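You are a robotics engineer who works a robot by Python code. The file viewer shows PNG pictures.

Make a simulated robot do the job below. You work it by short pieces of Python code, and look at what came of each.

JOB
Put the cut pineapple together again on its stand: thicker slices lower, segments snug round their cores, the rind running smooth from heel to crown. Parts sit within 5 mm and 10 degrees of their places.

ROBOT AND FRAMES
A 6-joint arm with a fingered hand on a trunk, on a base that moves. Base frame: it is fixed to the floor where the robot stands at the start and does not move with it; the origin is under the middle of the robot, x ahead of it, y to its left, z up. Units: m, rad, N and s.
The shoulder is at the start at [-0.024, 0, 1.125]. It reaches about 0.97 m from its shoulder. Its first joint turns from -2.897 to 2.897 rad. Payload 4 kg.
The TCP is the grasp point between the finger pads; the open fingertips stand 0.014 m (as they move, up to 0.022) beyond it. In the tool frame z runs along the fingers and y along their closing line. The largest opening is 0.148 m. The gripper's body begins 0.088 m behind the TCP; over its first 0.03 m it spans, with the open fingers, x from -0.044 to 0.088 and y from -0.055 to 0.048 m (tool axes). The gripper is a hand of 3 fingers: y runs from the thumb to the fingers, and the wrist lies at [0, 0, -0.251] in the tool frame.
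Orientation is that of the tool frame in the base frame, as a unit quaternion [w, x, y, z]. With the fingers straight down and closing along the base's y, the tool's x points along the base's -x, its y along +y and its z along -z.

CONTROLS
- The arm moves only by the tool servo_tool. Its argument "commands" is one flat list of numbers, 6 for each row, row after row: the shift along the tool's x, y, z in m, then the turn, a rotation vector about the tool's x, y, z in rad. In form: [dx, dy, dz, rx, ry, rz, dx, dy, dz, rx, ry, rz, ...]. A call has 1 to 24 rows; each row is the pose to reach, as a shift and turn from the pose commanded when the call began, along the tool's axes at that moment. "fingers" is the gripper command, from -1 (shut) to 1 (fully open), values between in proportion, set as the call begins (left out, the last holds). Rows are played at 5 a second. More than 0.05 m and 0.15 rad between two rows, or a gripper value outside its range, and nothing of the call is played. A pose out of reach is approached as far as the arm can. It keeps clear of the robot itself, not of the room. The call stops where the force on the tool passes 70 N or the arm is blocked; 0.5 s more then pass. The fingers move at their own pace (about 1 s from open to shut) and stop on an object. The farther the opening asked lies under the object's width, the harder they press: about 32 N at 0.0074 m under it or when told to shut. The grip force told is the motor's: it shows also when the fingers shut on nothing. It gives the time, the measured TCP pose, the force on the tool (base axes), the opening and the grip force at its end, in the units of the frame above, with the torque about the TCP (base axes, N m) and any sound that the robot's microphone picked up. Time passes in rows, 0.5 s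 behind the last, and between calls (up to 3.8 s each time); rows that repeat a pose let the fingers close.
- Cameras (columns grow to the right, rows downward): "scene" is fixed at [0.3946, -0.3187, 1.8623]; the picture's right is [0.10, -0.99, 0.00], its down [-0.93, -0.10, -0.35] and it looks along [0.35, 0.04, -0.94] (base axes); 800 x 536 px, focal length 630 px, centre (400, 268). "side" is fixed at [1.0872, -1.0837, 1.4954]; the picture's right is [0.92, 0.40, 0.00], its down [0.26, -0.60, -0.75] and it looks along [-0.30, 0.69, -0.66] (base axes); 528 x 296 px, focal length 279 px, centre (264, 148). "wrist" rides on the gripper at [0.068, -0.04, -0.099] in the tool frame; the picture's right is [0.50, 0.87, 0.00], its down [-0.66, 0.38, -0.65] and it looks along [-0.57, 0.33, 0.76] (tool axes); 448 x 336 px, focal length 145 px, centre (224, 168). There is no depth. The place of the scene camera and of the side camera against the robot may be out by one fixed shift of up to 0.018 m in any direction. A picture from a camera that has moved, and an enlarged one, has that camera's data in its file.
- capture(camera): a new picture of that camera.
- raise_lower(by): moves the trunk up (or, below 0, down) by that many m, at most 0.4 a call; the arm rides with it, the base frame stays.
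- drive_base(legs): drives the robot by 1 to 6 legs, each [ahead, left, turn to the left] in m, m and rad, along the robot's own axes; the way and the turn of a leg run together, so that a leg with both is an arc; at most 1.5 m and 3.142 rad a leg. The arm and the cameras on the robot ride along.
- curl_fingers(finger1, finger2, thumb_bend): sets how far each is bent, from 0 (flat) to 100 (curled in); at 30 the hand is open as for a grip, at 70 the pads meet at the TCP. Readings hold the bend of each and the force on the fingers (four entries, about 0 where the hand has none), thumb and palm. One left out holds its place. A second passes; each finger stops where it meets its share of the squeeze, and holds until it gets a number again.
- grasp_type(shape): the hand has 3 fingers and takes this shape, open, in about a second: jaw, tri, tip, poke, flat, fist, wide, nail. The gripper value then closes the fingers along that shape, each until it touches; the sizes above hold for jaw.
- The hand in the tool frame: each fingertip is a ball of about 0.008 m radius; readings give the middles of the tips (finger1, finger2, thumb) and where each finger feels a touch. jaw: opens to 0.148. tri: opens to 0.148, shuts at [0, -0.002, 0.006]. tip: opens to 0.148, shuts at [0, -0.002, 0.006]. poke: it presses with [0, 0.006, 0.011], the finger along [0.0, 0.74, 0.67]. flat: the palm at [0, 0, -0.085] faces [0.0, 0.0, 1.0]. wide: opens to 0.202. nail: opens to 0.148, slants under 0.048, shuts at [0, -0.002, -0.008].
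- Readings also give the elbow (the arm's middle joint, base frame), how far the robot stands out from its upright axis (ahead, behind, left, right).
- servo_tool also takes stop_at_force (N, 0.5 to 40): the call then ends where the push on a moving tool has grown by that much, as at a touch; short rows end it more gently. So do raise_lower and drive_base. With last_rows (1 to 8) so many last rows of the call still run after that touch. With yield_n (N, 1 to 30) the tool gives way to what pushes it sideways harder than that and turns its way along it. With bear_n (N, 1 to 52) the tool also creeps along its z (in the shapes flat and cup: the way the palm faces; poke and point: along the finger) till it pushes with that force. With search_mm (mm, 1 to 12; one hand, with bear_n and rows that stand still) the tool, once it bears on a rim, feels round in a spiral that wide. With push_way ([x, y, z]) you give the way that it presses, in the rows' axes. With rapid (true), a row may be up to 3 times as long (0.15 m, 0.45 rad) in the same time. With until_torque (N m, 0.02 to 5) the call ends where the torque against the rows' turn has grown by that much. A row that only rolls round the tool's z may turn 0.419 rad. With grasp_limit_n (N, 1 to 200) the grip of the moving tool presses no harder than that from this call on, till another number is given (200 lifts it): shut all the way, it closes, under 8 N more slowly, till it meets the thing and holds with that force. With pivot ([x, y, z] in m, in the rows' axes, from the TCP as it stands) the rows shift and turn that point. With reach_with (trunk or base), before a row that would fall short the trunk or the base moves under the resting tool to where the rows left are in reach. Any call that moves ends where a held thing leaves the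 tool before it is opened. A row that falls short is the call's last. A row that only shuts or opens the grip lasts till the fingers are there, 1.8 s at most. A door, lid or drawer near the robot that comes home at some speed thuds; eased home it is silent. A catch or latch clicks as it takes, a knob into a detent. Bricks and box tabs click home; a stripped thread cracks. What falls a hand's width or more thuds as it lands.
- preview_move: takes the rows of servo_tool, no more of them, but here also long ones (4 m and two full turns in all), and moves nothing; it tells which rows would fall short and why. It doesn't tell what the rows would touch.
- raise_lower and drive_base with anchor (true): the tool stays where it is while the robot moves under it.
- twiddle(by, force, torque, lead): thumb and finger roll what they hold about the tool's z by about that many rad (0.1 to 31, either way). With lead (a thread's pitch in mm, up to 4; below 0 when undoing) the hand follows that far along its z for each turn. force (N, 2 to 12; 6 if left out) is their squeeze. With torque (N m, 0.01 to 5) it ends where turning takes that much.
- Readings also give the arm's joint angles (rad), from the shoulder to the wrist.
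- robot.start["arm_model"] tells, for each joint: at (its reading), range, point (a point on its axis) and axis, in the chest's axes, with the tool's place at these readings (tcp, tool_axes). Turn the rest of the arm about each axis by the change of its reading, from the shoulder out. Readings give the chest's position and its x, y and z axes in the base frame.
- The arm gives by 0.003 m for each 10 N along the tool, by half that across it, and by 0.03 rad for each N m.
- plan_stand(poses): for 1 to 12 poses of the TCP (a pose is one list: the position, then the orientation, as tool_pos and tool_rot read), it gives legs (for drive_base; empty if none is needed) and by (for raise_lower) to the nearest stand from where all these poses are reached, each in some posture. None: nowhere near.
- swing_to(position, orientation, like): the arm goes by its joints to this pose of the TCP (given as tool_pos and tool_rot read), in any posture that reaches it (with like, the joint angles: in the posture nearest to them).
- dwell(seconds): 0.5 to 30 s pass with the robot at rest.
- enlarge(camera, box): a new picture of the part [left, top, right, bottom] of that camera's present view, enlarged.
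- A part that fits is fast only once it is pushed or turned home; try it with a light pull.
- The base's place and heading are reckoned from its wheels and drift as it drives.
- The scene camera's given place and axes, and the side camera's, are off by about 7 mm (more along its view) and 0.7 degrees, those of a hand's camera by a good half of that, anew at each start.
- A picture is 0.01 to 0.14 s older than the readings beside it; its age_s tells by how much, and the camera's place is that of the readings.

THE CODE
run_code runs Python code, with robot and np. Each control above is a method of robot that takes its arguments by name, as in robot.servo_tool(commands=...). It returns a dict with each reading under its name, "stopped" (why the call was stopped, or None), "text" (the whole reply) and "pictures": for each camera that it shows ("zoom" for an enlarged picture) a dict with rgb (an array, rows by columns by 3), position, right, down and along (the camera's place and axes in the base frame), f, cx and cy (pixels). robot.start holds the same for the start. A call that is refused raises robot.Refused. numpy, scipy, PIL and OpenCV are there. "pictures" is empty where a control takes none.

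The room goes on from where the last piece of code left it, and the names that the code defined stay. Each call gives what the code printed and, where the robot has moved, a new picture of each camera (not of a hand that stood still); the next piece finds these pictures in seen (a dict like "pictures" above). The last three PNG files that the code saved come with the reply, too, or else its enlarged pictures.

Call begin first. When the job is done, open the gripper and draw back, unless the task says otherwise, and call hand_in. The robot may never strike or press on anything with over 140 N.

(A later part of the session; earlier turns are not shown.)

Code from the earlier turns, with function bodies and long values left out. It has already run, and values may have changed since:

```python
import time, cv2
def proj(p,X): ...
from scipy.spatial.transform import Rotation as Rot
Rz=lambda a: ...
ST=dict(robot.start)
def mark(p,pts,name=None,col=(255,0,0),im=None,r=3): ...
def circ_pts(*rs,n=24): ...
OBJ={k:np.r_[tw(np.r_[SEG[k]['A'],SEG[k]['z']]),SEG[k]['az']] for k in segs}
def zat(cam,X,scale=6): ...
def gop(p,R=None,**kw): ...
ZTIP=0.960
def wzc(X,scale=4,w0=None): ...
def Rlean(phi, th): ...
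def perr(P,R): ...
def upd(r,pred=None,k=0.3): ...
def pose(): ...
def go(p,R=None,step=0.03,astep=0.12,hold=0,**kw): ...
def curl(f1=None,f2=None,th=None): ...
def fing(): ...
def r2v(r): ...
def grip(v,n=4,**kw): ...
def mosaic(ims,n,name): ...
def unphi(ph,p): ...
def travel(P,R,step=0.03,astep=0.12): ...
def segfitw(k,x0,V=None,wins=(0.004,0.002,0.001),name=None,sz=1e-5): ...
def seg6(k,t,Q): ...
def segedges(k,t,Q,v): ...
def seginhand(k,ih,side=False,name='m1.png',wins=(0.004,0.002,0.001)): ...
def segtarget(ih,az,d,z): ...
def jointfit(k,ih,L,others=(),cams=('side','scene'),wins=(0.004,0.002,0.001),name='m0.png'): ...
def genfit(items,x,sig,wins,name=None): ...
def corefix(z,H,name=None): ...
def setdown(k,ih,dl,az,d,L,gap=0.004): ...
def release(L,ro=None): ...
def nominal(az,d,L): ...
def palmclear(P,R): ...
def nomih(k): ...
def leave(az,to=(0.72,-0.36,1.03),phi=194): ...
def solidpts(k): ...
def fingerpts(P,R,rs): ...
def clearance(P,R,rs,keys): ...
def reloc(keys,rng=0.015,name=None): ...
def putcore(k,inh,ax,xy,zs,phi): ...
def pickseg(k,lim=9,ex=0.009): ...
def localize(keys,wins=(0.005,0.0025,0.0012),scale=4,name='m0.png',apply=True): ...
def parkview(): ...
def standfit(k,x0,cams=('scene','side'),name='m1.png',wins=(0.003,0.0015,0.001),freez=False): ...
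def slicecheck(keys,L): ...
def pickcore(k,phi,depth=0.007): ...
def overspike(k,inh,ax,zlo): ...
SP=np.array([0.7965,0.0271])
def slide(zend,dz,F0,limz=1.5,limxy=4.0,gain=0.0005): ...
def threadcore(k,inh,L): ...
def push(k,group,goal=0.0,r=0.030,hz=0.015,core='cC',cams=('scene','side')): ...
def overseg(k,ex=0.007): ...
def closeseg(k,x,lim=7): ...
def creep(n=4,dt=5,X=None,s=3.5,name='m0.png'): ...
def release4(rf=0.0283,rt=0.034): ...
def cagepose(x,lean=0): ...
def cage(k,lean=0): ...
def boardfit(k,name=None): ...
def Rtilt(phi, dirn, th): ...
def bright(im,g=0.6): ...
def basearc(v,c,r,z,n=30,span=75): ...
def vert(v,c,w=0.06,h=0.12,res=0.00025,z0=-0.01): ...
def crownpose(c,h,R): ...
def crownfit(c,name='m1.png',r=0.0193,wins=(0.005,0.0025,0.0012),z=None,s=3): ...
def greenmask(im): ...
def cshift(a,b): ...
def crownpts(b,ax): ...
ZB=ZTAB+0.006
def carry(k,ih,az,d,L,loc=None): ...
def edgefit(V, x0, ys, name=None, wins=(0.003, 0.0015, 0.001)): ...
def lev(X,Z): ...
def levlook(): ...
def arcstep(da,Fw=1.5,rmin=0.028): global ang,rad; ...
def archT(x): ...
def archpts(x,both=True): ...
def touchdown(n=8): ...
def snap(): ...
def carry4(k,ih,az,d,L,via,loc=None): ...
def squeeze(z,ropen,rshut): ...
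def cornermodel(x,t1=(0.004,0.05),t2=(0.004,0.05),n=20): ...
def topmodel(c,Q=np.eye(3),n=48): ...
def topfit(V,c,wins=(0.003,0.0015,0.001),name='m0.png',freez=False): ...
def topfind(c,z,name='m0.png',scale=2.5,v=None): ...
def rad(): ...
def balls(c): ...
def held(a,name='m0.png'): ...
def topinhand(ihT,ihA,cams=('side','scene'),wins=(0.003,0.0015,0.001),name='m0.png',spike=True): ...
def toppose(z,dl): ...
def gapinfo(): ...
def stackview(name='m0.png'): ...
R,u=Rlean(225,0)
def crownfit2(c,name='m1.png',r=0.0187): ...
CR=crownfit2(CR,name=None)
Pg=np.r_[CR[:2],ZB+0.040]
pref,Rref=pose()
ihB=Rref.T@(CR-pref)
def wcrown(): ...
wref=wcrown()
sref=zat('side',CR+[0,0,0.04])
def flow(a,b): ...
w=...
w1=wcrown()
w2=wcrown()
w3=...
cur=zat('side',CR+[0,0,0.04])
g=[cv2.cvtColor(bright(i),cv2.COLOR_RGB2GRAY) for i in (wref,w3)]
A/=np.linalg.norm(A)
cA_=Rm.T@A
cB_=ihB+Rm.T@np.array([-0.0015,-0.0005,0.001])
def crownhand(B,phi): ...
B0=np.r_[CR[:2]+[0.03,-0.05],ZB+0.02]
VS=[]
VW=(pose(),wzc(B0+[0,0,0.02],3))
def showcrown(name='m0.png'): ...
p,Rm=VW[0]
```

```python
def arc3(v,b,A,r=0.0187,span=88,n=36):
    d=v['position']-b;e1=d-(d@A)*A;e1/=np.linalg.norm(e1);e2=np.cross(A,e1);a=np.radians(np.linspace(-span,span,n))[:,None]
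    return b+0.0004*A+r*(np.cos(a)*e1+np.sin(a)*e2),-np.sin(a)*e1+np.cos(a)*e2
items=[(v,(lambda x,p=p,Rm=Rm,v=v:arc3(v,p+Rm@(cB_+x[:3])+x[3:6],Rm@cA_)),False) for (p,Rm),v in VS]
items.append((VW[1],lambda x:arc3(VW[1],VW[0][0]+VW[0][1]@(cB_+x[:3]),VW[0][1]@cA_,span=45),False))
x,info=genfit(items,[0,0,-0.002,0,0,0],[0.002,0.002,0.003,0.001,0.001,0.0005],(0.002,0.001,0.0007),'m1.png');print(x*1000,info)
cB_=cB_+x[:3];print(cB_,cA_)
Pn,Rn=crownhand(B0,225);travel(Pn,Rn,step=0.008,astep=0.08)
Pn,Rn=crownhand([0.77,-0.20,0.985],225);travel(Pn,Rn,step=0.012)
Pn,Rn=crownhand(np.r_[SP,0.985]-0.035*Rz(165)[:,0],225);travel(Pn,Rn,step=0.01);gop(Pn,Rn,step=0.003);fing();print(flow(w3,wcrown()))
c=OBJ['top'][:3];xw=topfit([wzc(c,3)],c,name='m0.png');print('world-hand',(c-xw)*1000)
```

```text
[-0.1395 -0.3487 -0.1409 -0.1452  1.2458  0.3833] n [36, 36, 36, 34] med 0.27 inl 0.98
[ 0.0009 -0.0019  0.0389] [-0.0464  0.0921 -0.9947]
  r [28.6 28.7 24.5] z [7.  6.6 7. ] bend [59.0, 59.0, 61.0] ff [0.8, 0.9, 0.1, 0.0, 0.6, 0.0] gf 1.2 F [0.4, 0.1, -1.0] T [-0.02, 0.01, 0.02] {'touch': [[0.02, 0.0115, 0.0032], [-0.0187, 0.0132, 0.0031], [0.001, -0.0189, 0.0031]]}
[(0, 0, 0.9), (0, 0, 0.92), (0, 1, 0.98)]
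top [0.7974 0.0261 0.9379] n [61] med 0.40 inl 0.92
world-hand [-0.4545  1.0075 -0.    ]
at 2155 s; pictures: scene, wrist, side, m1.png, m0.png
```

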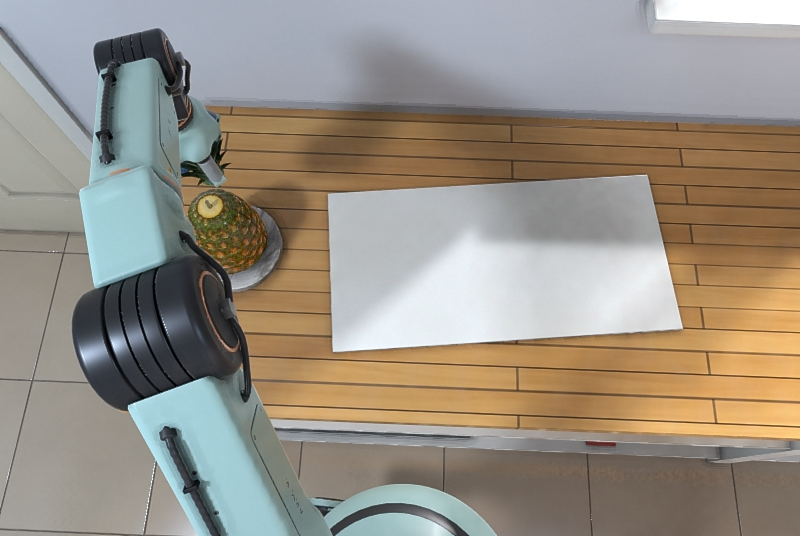

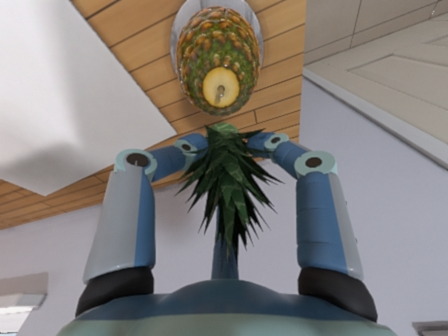

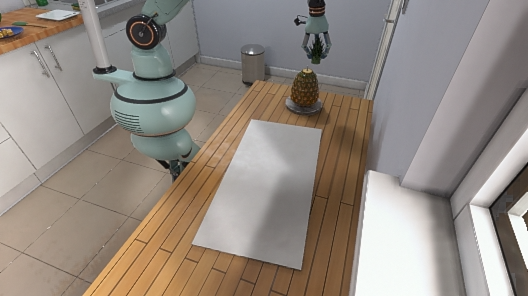

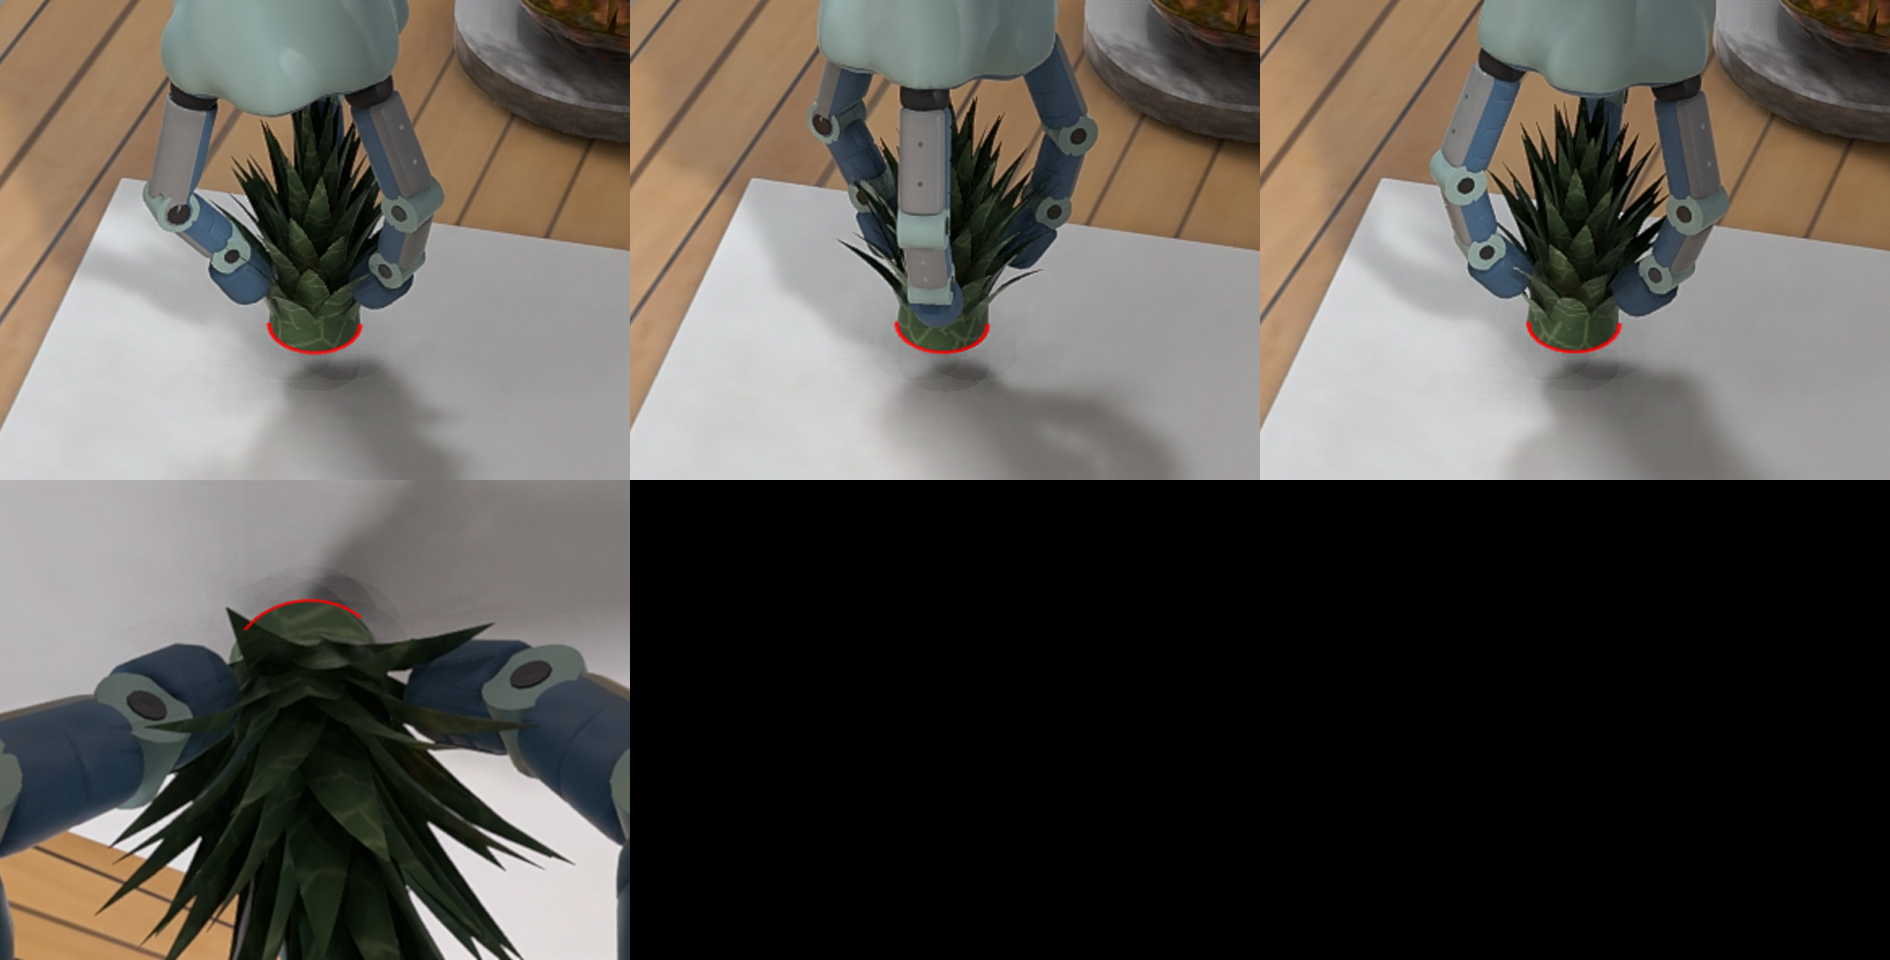

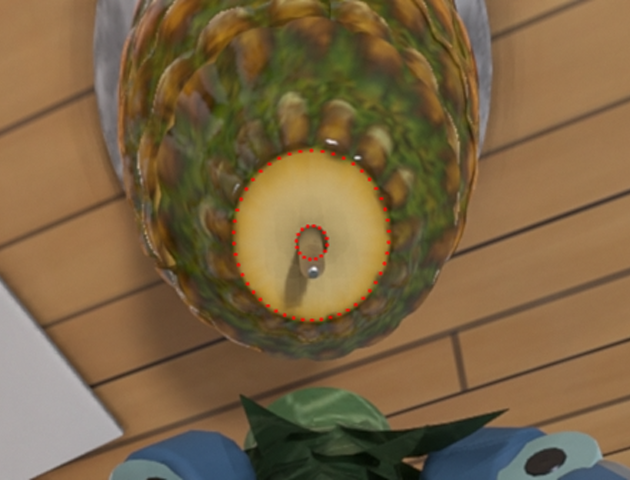

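```python
dl=np.array([-0.0004,0.0011,0.0])
Pn,Rn=crownhand(np.r_[SP,0.98]-dl,225);go(Pn,Rn,step=0.006)
Pn,Rn=crownhand(np.r_[SP,ZTIP+0.005]-dl,225);go(Pn,Rn,step=0.003,stop_at_force=2.5);assert not ST['stopped'];gop(Pn,Rn,step=0.002);fing()
def crownvs(name='m0.png'):
    p,Rm=pose();b=p+Rm@cB_;A=Rm@cA_;vs=zat('side',b+[0,0,0.015]);vw=wzc(b,4);vc=zat('scene',b)
    c=OBJ['top'][:3]
    def tm(x):
        P_,T_=circ_pts(0.0202,n=72);m=P_[:,:2]@Rz(165)[:2,0]>-0.002;return P_[m]+c-np.r_[x[:2],0],T_[m]
    items=[(vs,lambda x:arc3(vs,b+np.r_[x[:2],0]+x[2:5],A),False),(vw,lambda x:arc3(vw,b+x[2:5],A,span=45),False),(vw,tm,True)]
    x,info=genfit(items,[dl[0],dl[1],0,0,0],[0.002,0.002,0.0007,0.0007,0.0007],(0.002,0.001,0.0007),None)
    bw=b+np.r_[x[:2],0]+x[2:5];print('x',np.round(x*1000,1),info,'base off',np.round((bw[:2]-SP)*1000,1),'z %.4f'%bw[2],'axis',A)
    k=3;im=cv2.resize(bright(vs['rgb']),None,fx=k,fy=k,interpolation=cv2.INTER_CUBIC)
    for q in proj(vs,np.vstack([crownpts(bw,A),[np.r_[SP,z] for z in np.arange(0.938,0.961,0.004)]]))*k:cv2.circle(im,(int(q[0]*8),int(q[1]*8)),12,(255,0,0),-1,cv2.LINE_AA,3)
    w=mark(vw,np.vstack([items[1][1](x)[0],tm(x)[0]]),r=0.5)
    mosaic([im[:,450:1130],cv2.resize(w,None,fx=1.5,fy=1.5,interpolation=cv2.INTER_CUBIC),vc['rgb'][:,130:670]],3,name);return bw
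bw=crownvs();print(flow(w3,wcrown()))
```

```text
r [28.6 28.7 24.5] z [7.  6.6 7. ] bend [59.0, 59.0, 61.0] ff [0.9, 0.8, 0.0, 0.0, 0.6, 0.0] gf 1.6 F [0.8, -0.7, 0.4] T [0.0, 0.01, 0.02] {'touch': [[0.02, 0.0121, 0.0034], [-0.0184, 0.013, 0.0028], [0.0014, -0.0183, 0.0036]]}
x [-0.4  0.7 -0.3 -0.6  0.1] n [36, 35, 32] med 0.24 inl 0.90 base off [-0.1 -1.1] z 0.9650 axis [-0.003   0.0028  1.    ]
[(0, 0, 0.96), (0, 0, 0.92), (0, 1, 0.98)]
at 2158 s; pictures: scene, wrist, side, m0.png
```

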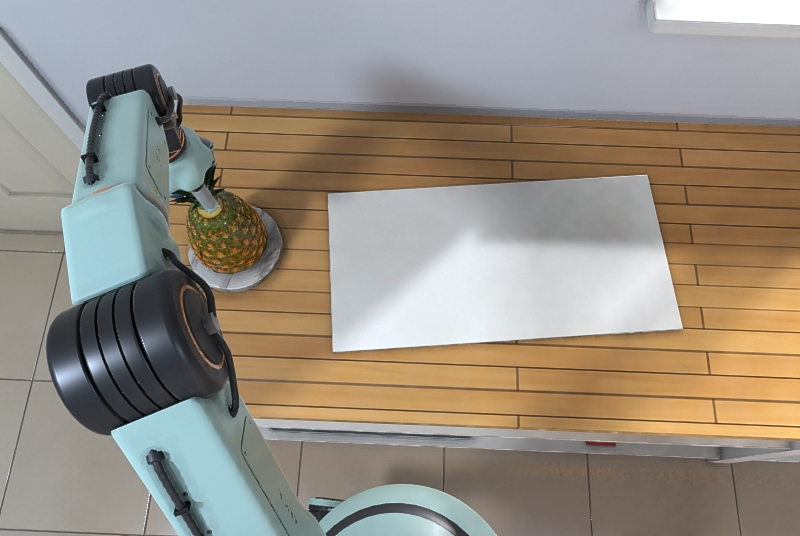

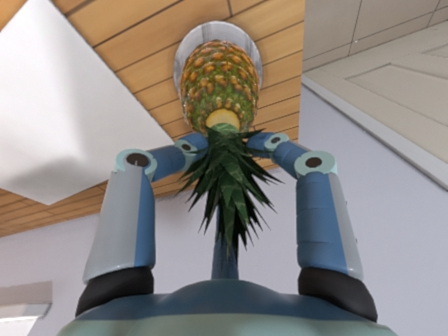

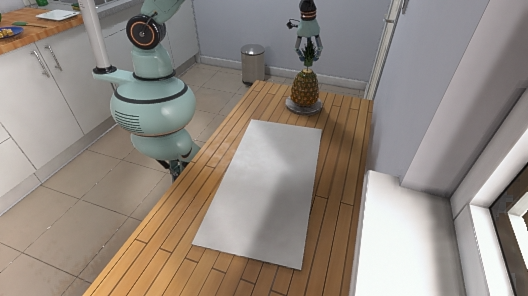

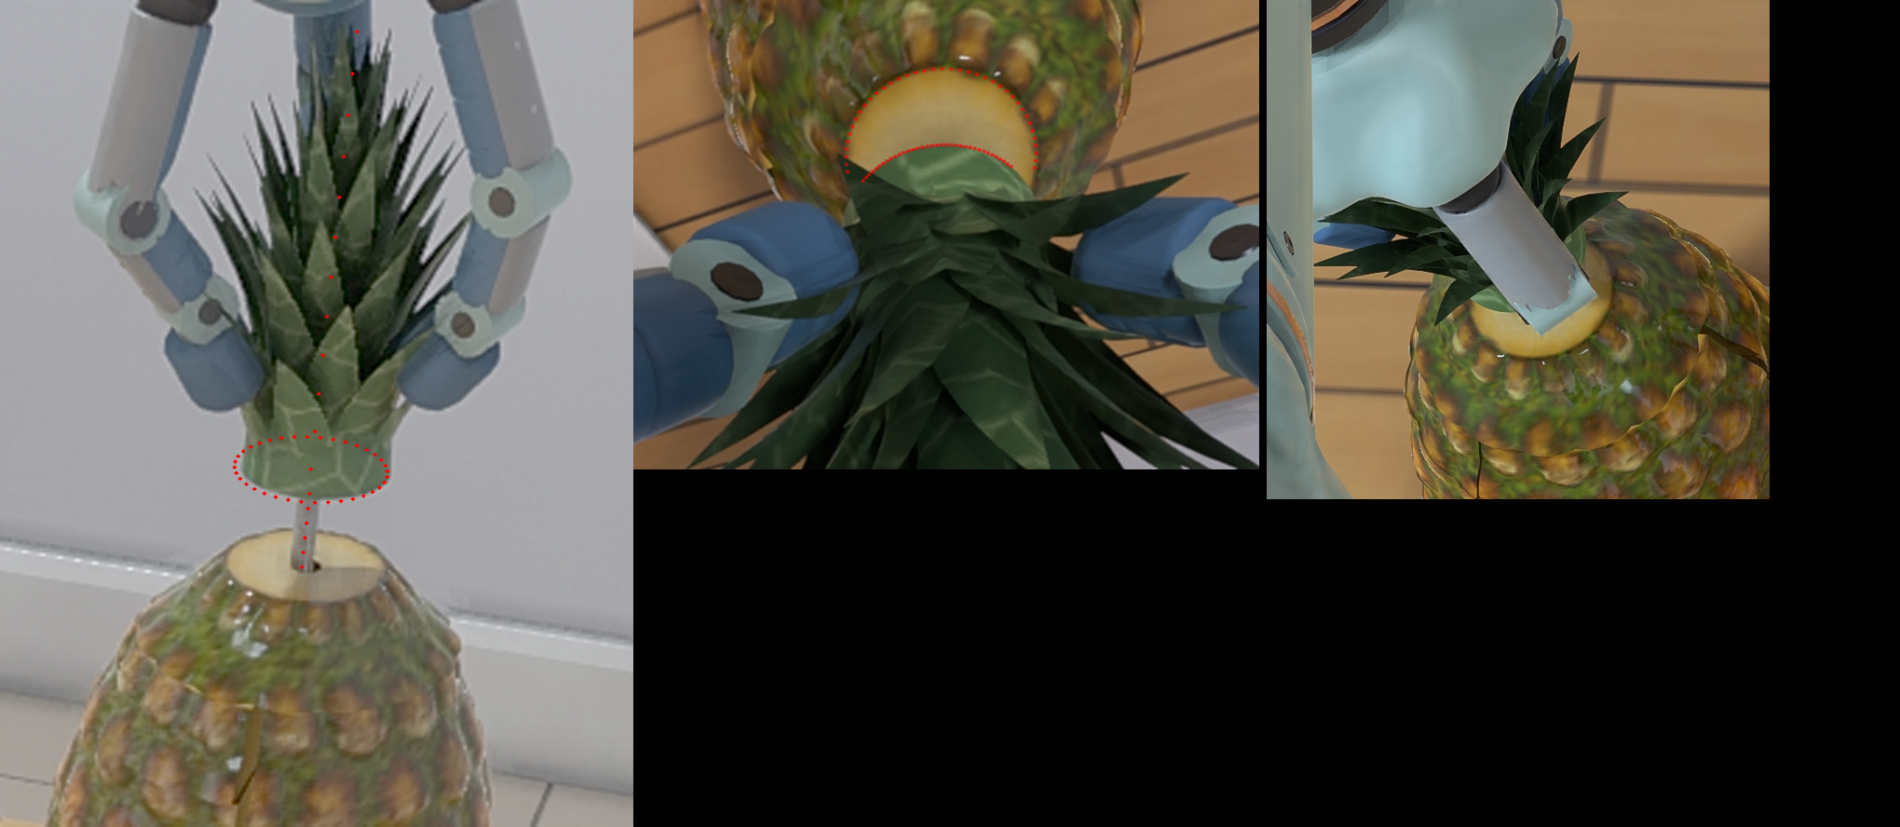

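```python
Pn=Pn+[-0.0007,0.0009,0];gop(Pn,Rn,step=0.002)
r=upd(robot.dwell(seconds=2),k=0);F0=np.array(r['mean force']);print(F0);w4=wcrown()
for i in range(1,12):
    r=go(Pn-[0,0,0.002*i],Rn,step=0.001,hold=4);F=np.array(r['mean force'])-F0;fl=flow(w4,wcrown())
    print(i,'zb %.4f'%(ZTIP+0.005-0.002*i),np.round(F,1),r['finger forces'],fl)
    if F[2]>0.6 or np.hypot(*F[:2])>1.2 or max(abs(fl[1][0]),abs(fl[1][1]),abs(fl[2][0]),abs(fl[2][1]))>4:break
bw=crownvs()
```

```text
[-0.11 -0.1  -0.86]
1 zb 0.9630 [0.1 0.2 0. ] [0.9, 0.9, 0.0, 0.1, 0.6, 0.1] [(0, 0, 1.0), (0, 0, 1.0), (0, 0, 1.0)]
2 zb 0.9610 [0.6 0.1 0.3] [0.8, 0.9, 0.1, 0.1, 0.5, 0.1] [(0, 0, 1.0), (0, 0, 1.0), (0, 0, 1.0)]
3 zb 0.9590 [0.2 0.  0.2] [0.9, 1.0, 0.1, 0.1, 0.5, 0.0] [(0, 0, 1.0), (0, 0, 1.0), (0, 0, 1.0)]
4 zb 0.9570 [0.1 0.2 0.2] [0.9, 0.7, 0.1, 0.0, 0.7, 0.0] [(0, 0, 0.99), (0, 0, 1.0), (0, 0, 1.0)]
5 zb 0.9550 [0.  0.4 0.1] [0.9, 0.8, 0.1, 0.0, 0.6, 0.1] [(0, 0, 0.99), (0, 0, 1.0), (0, 0, 1.0)]
6 zb 0.9530 [ 0.2  0.2 -0.1] [0.9, 0.8, 0.1, 0.0, 0.6, 0.0] [(0, 0, 0.99), (0, 0, 1.0), (0, 0, 1.0)]
7 zb 0.9510 [ 0.1 -0.  -0. ] [0.9, 1.0, 0.0, 0.0, 0.6, 0.0] [(-1, 0, 0.97), (0, 0, 0.99), (0, 1, 1.0)]
8 zb 0.9490 [0.3 0.3 0.1] [0.8, 0.8, 0.1, 0.0, 0.6, 0.1] [(0, 0, 0.97), (0, 0, 1.0), (0, 0, 1.0)]
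9 zb 0.9470 [ 0.2  0.2 -0. ] [0.9, 0.9, 0.0, 0.1, 0.5, 0.1] [(0, 0, 0.95), (0, 0, 1.0), (0, 0, 1.0)]
10 zb 0.9450 [ 0.  -0.   0.2] [0.9, 0.8, 0.0, 0.0, 0.7, 0.0] [(0, 0, 0.91), (0, 0, 1.0), (0, 0, 1.0)]
11 zb 0.9430 [ 0.1  0.2 -0.1] [0.9, 0.8, 0.0, 0.0, 0.7, 0.0] [(0, 0, 0.88), (0, 0, 0.99), (0, 0, 1.0)]
x [-0.6  0.5 -0.4 -0.6  0.2] n [35, 35, 18] med 0.22 inl 0.93 base off [-1.3 -0.5] z 0.9430 axis [-0.0063 -0.0003  1.    ]
at 2176 s; pictures: scene, wrist, side, m0.png
```

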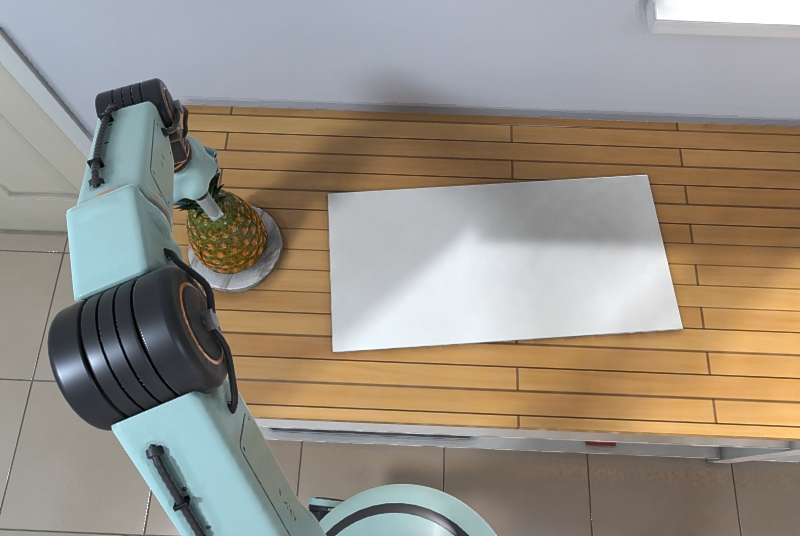

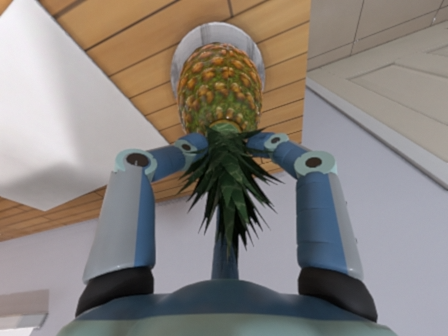

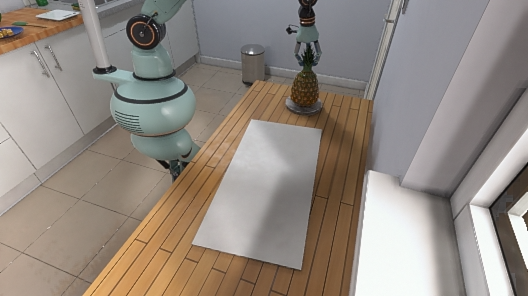

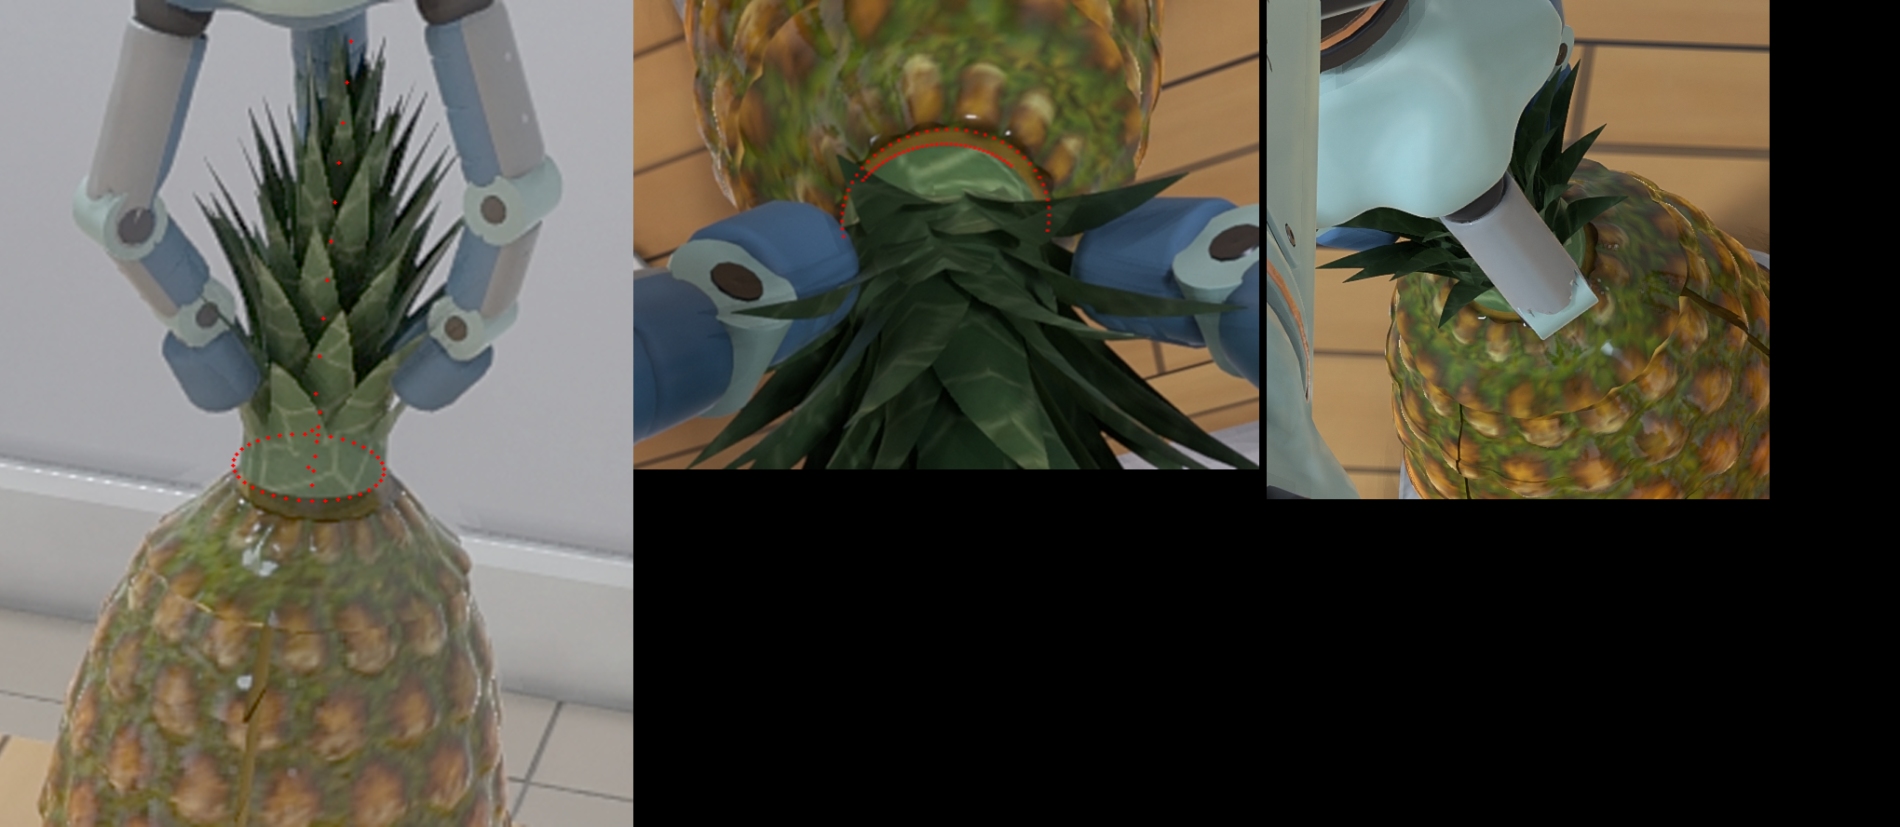

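```python
P1=Pn-[0,0,0.022]
for i in range(1,10):
    r=go(P1-[0,0,0.001*i],Rn,step=0.001,hold=6);F=np.array(r['mean force'])-F0;fl=flow(w4,wcrown())
    print(i,'zb %.4f'%(0.943-0.001*i),np.round(F,1),r['finger forces'],fl)
    if F[2]>0.65:break
bw=crownvs()
```

```text
1 zb 0.9420 [-0.1 -0.1  0.2] [1.0, 0.8, 0.1, 0.0, 0.6, 0.0] [(0, 0, 0.87), (0, 0, 0.99), (0, 0, 1.0)]
2 zb 0.9410 [0.2 0.3 0.1] [0.8, 0.8, 0.0, 0.1, 0.6, 0.0] [(0, 1, 0.85), (0, 0, 0.99), (0, 0, 1.0)]
3 zb 0.9400 [0.1 0.2 0.2] [0.9, 0.8, 0.0, 0.0, 0.6, 0.1] [(0, 0, 0.83), (0, 0, 0.99), (0, 0, 1.0)]
4 zb 0.9390 [ 0.4 -0.1  0.4] [0.8, 0.8, 0.0, 0.0, 0.5, 0.0] [(0, 1, 0.83), (-1, 2, 0.98), (-1, 3, 0.99)]
5 zb 0.9380 [ 0.5 -0.5  0.6] [0.7, 0.9, 0.0, 0.1, 0.4, 0.1] [(-1, 1, 0.82), (0, 1, 0.98), (0, 1, 1.0)]
6 zb 0.9370 [0.7 0.2 0.6] [2.1, 1.8, 0.0, 0.0, 2.4, 0.0] [(-2, 2, 0.82), (-3, 5, 0.92), (-3, 8, 0.97)]
7 zb 0.9360 [ 0.2 -0.2  1.4] [1.9, 1.5, 0.1, 0.0, 2.1, 0.0] [(-2, 3, 0.82), (-3, 7, 0.9), (-3, 10, 0.97)]
x [ 0.9  1.4 -0.  -0.5 -0.1] n [36, 36, 2] med 0.25 inl 0.91 base off [1.  0.3] z 0.9358 axis [-0.0008 -0.0024  1.    ]
at 2187 s; pictures: scene, wrist, side, m0.png
```

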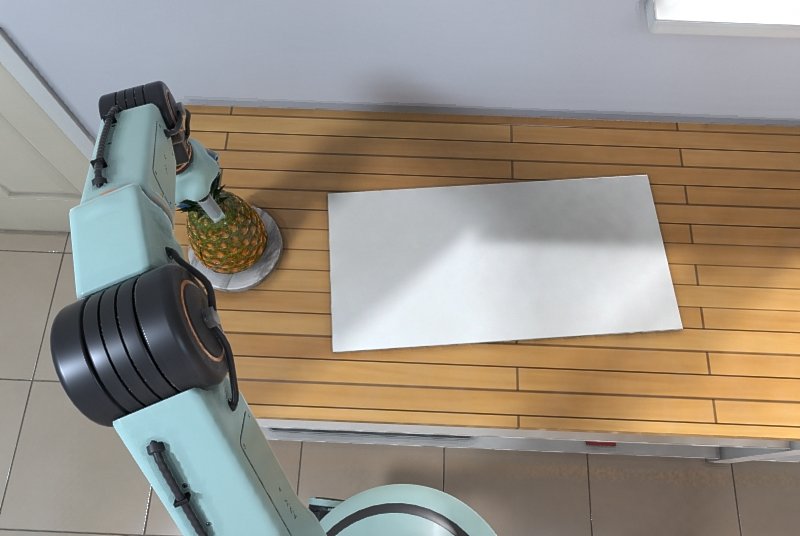

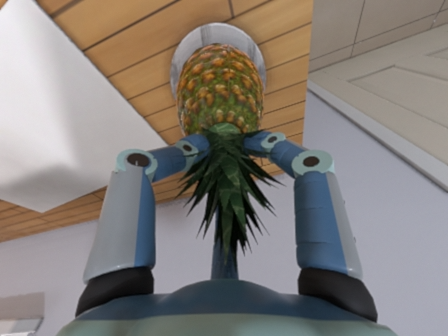

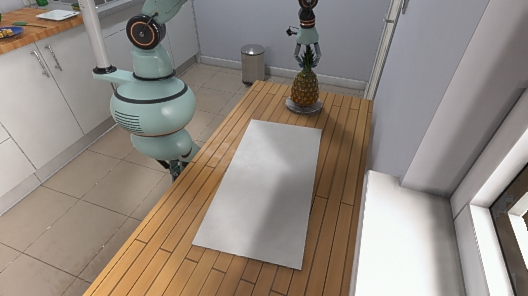

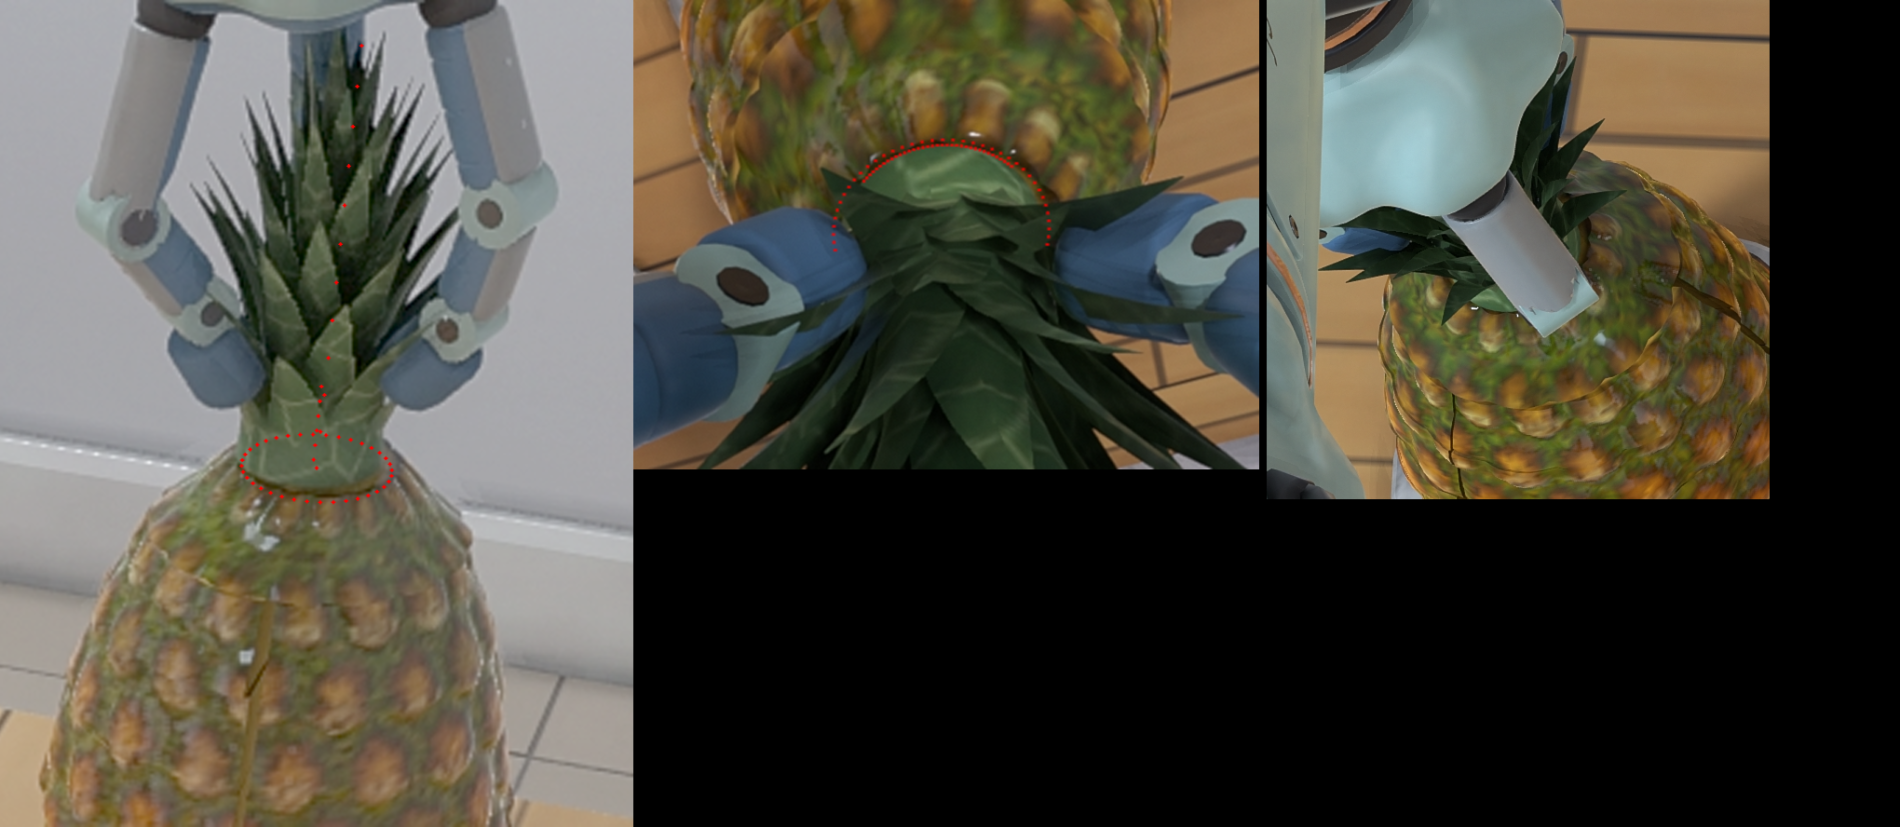

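```python
curl(57,57,57);curl(54,54,54)
grip(r2v(0.07),14)
assert rad().min()>0.064 and max(ST['finger forces'])<0.4
R,u=Rlean(225,0);p,_=pose()
go(np.r_[SP-dl[:2],p[2]+0.008],R,step=0.002,astep=0.03,stop_at_force=2.5);assert not ST['stopped']
go(np.r_[SP-dl[:2],1.10],R,step=0.008,stop_at_force=2.5);fing();assert not ST['stopped']
travel((0.70,-0.36,1.10),Rlean(194,0)[0])
vs=zat('side',np.r_[SP,0.905],4);vc=zat('scene',np.r_[SP,0.92],4)
k=3.4;im=cv2.resize(vs['rgb'],None,fx=k,fy=k,interpolation=cv2.INTER_CUBIC)
for q in proj(vs,np.array([np.r_[SP,z] for z in np.arange(0.938,1.06,0.01)]))*k:cv2.circle(im,(int(q[0]*8),int(q[1]*8)),12,(255,0,0),-1,cv2.LINE_AA,3)
i2=cv2.resize(vc['rgb'],None,fx=1.85,fy=1.85,interpolation=cv2.INTER_CUBIC)
for q in proj(vc,np.array([np.r_[SP,z] for z in np.arange(0.938,1.06,0.01)]))*1.85:cv2.circle(i2,(int(q[0]*8),int(q[1]*8)),12,(255,0,0),-1,cv2.LINE_AA,3)
mosaic([im[:,450:1350],i2[:,290:1190]],2,'m0.png')
```

```text
r [33.2 32.2 33.7] z [6.5 5.3 5.4] bend [56.0, 57.0, 56.0] ff [0.1, 0.1, 0.0, 0.0, 0.1, 0.0] gf 0.2 F [0.6, 0.9, -0.4] T [-0.03, -0.01, 0.0] {}
  r [37.3 37.4 38. ] z [6.8 5.5 6.3] bend [54.0, 54.0, 54.0] ff [0.1, 0.1, 0.0, 0.0, 0.0, 0.0] gf 0.1 F [-0.2, 0.9, 0.5] T [-0.01, 0.03, -0.02] {}
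  r [69.5 69.9 70.9] z [6.1 5.5 6. ] bend [37.0, 37.0, 37.0] ff [0.0, 0.0, 0.0, 0.0, 0.0, 0.0] gf 0.1 F [0.6, 0.0, -0.8] T [-0.02, 0.02, 0.03] {}
  r [69.5 69.9 70.9] z [6.1 5.5 6. ] bend [37.0, 37.0, 37.0] ff [0.0, 0.0, 0.1, 0.1, 0.1, 0.0] gf 0.1 F [-0.3, -0.7, 0.6] T [0.0, -0.01, -0.01] {}
at 2203 s; pictures: scene, wrist, side, m0.png
```

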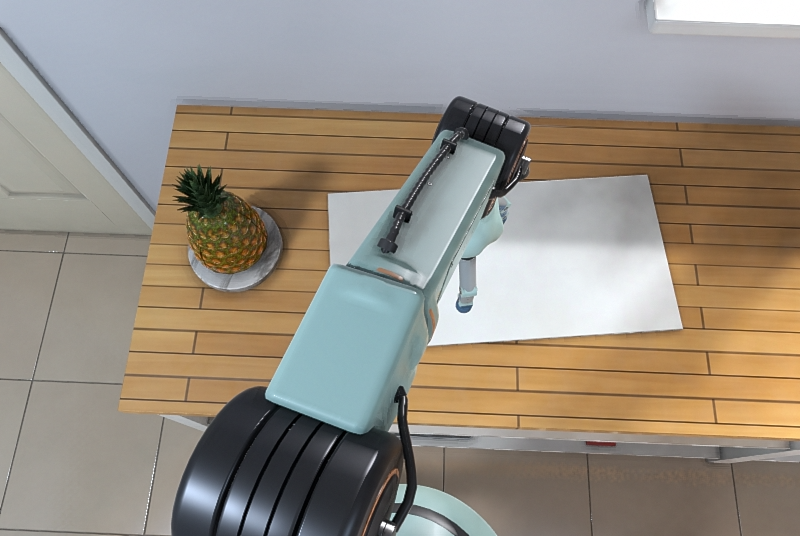

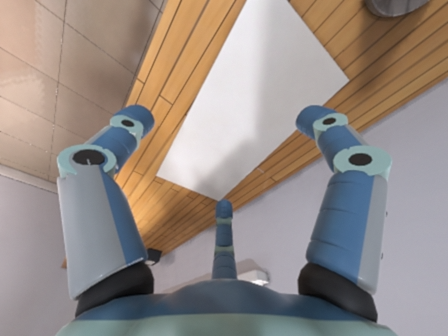

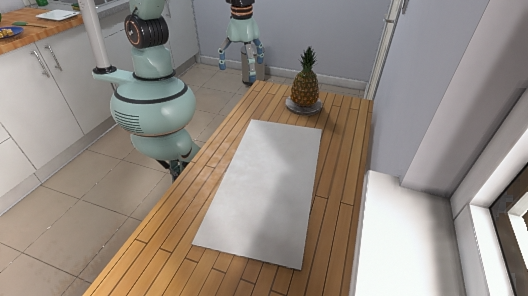

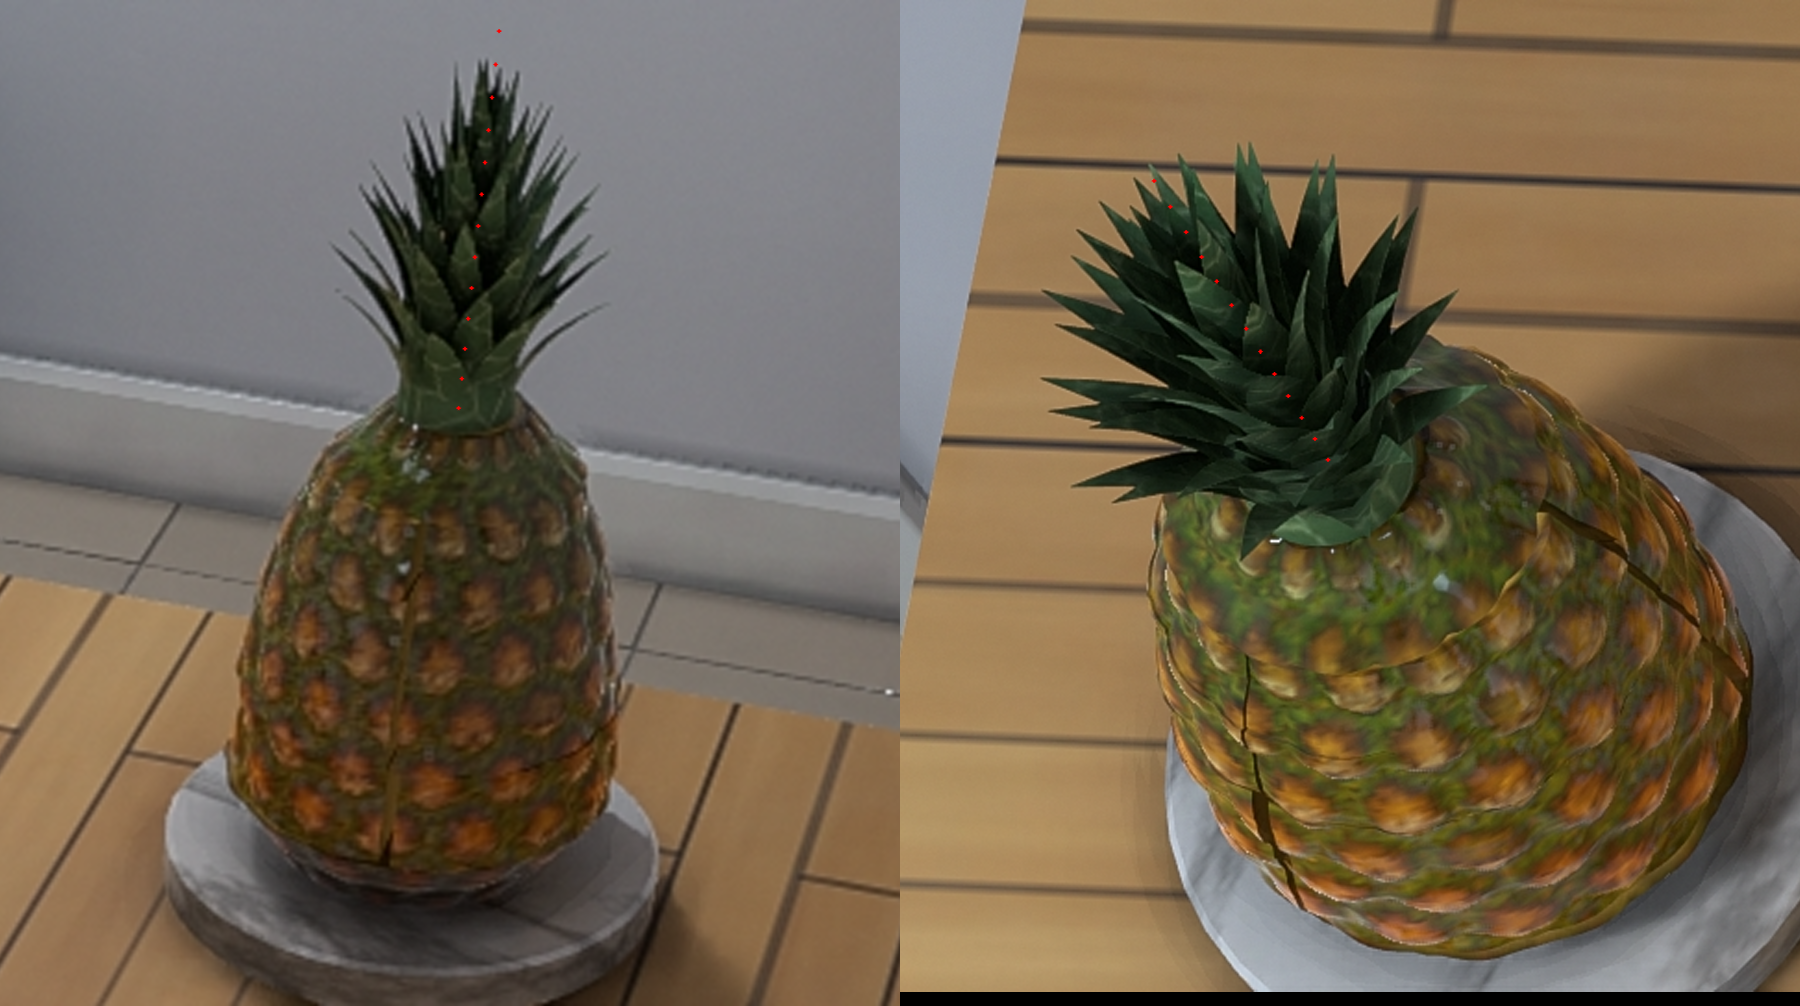

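```python
a=zat('side',np.r_[SP,0.905],4)['rgb']
grip(1.0,6,grasp_limit_n=200)
travel((0.62,-0.42,1.10),Rlean(194,0)[0])
r=upd(robot.dwell(seconds=10),k=0);print(r.get('heard'),r['mean force'])
b=zat('side',np.r_[SP,0.905],4)['rgb']
g=[cv2.cvtColor(i,cv2.COLOR_RGB2GRAY) for i in (a,b)]
mosaic([cv2.resize(i[:,150:380],None,fx=2.5,fy=2.5,interpolation=cv2.INTER_CUBIC) for i in (b,np.dstack([g[0],g[1],g[1]]))],2,'m1.png')
stackview()
```

```text
r [82.2 81.9 82.2] z [5.5 5.2 6.2] bend [30.0, 30.0, 30.0] ff [0.0, 0.0, 0.0, 0.1, 0.1, 0.0] gf 0.1 F [-0.3, -1.0, 0.4] T [0.0, 0.02, 0.03] {}
None [0.0, 0.11, 0.05]
at 2216 s; pictures: scene, wrist, side, m1.png, m0.png
```

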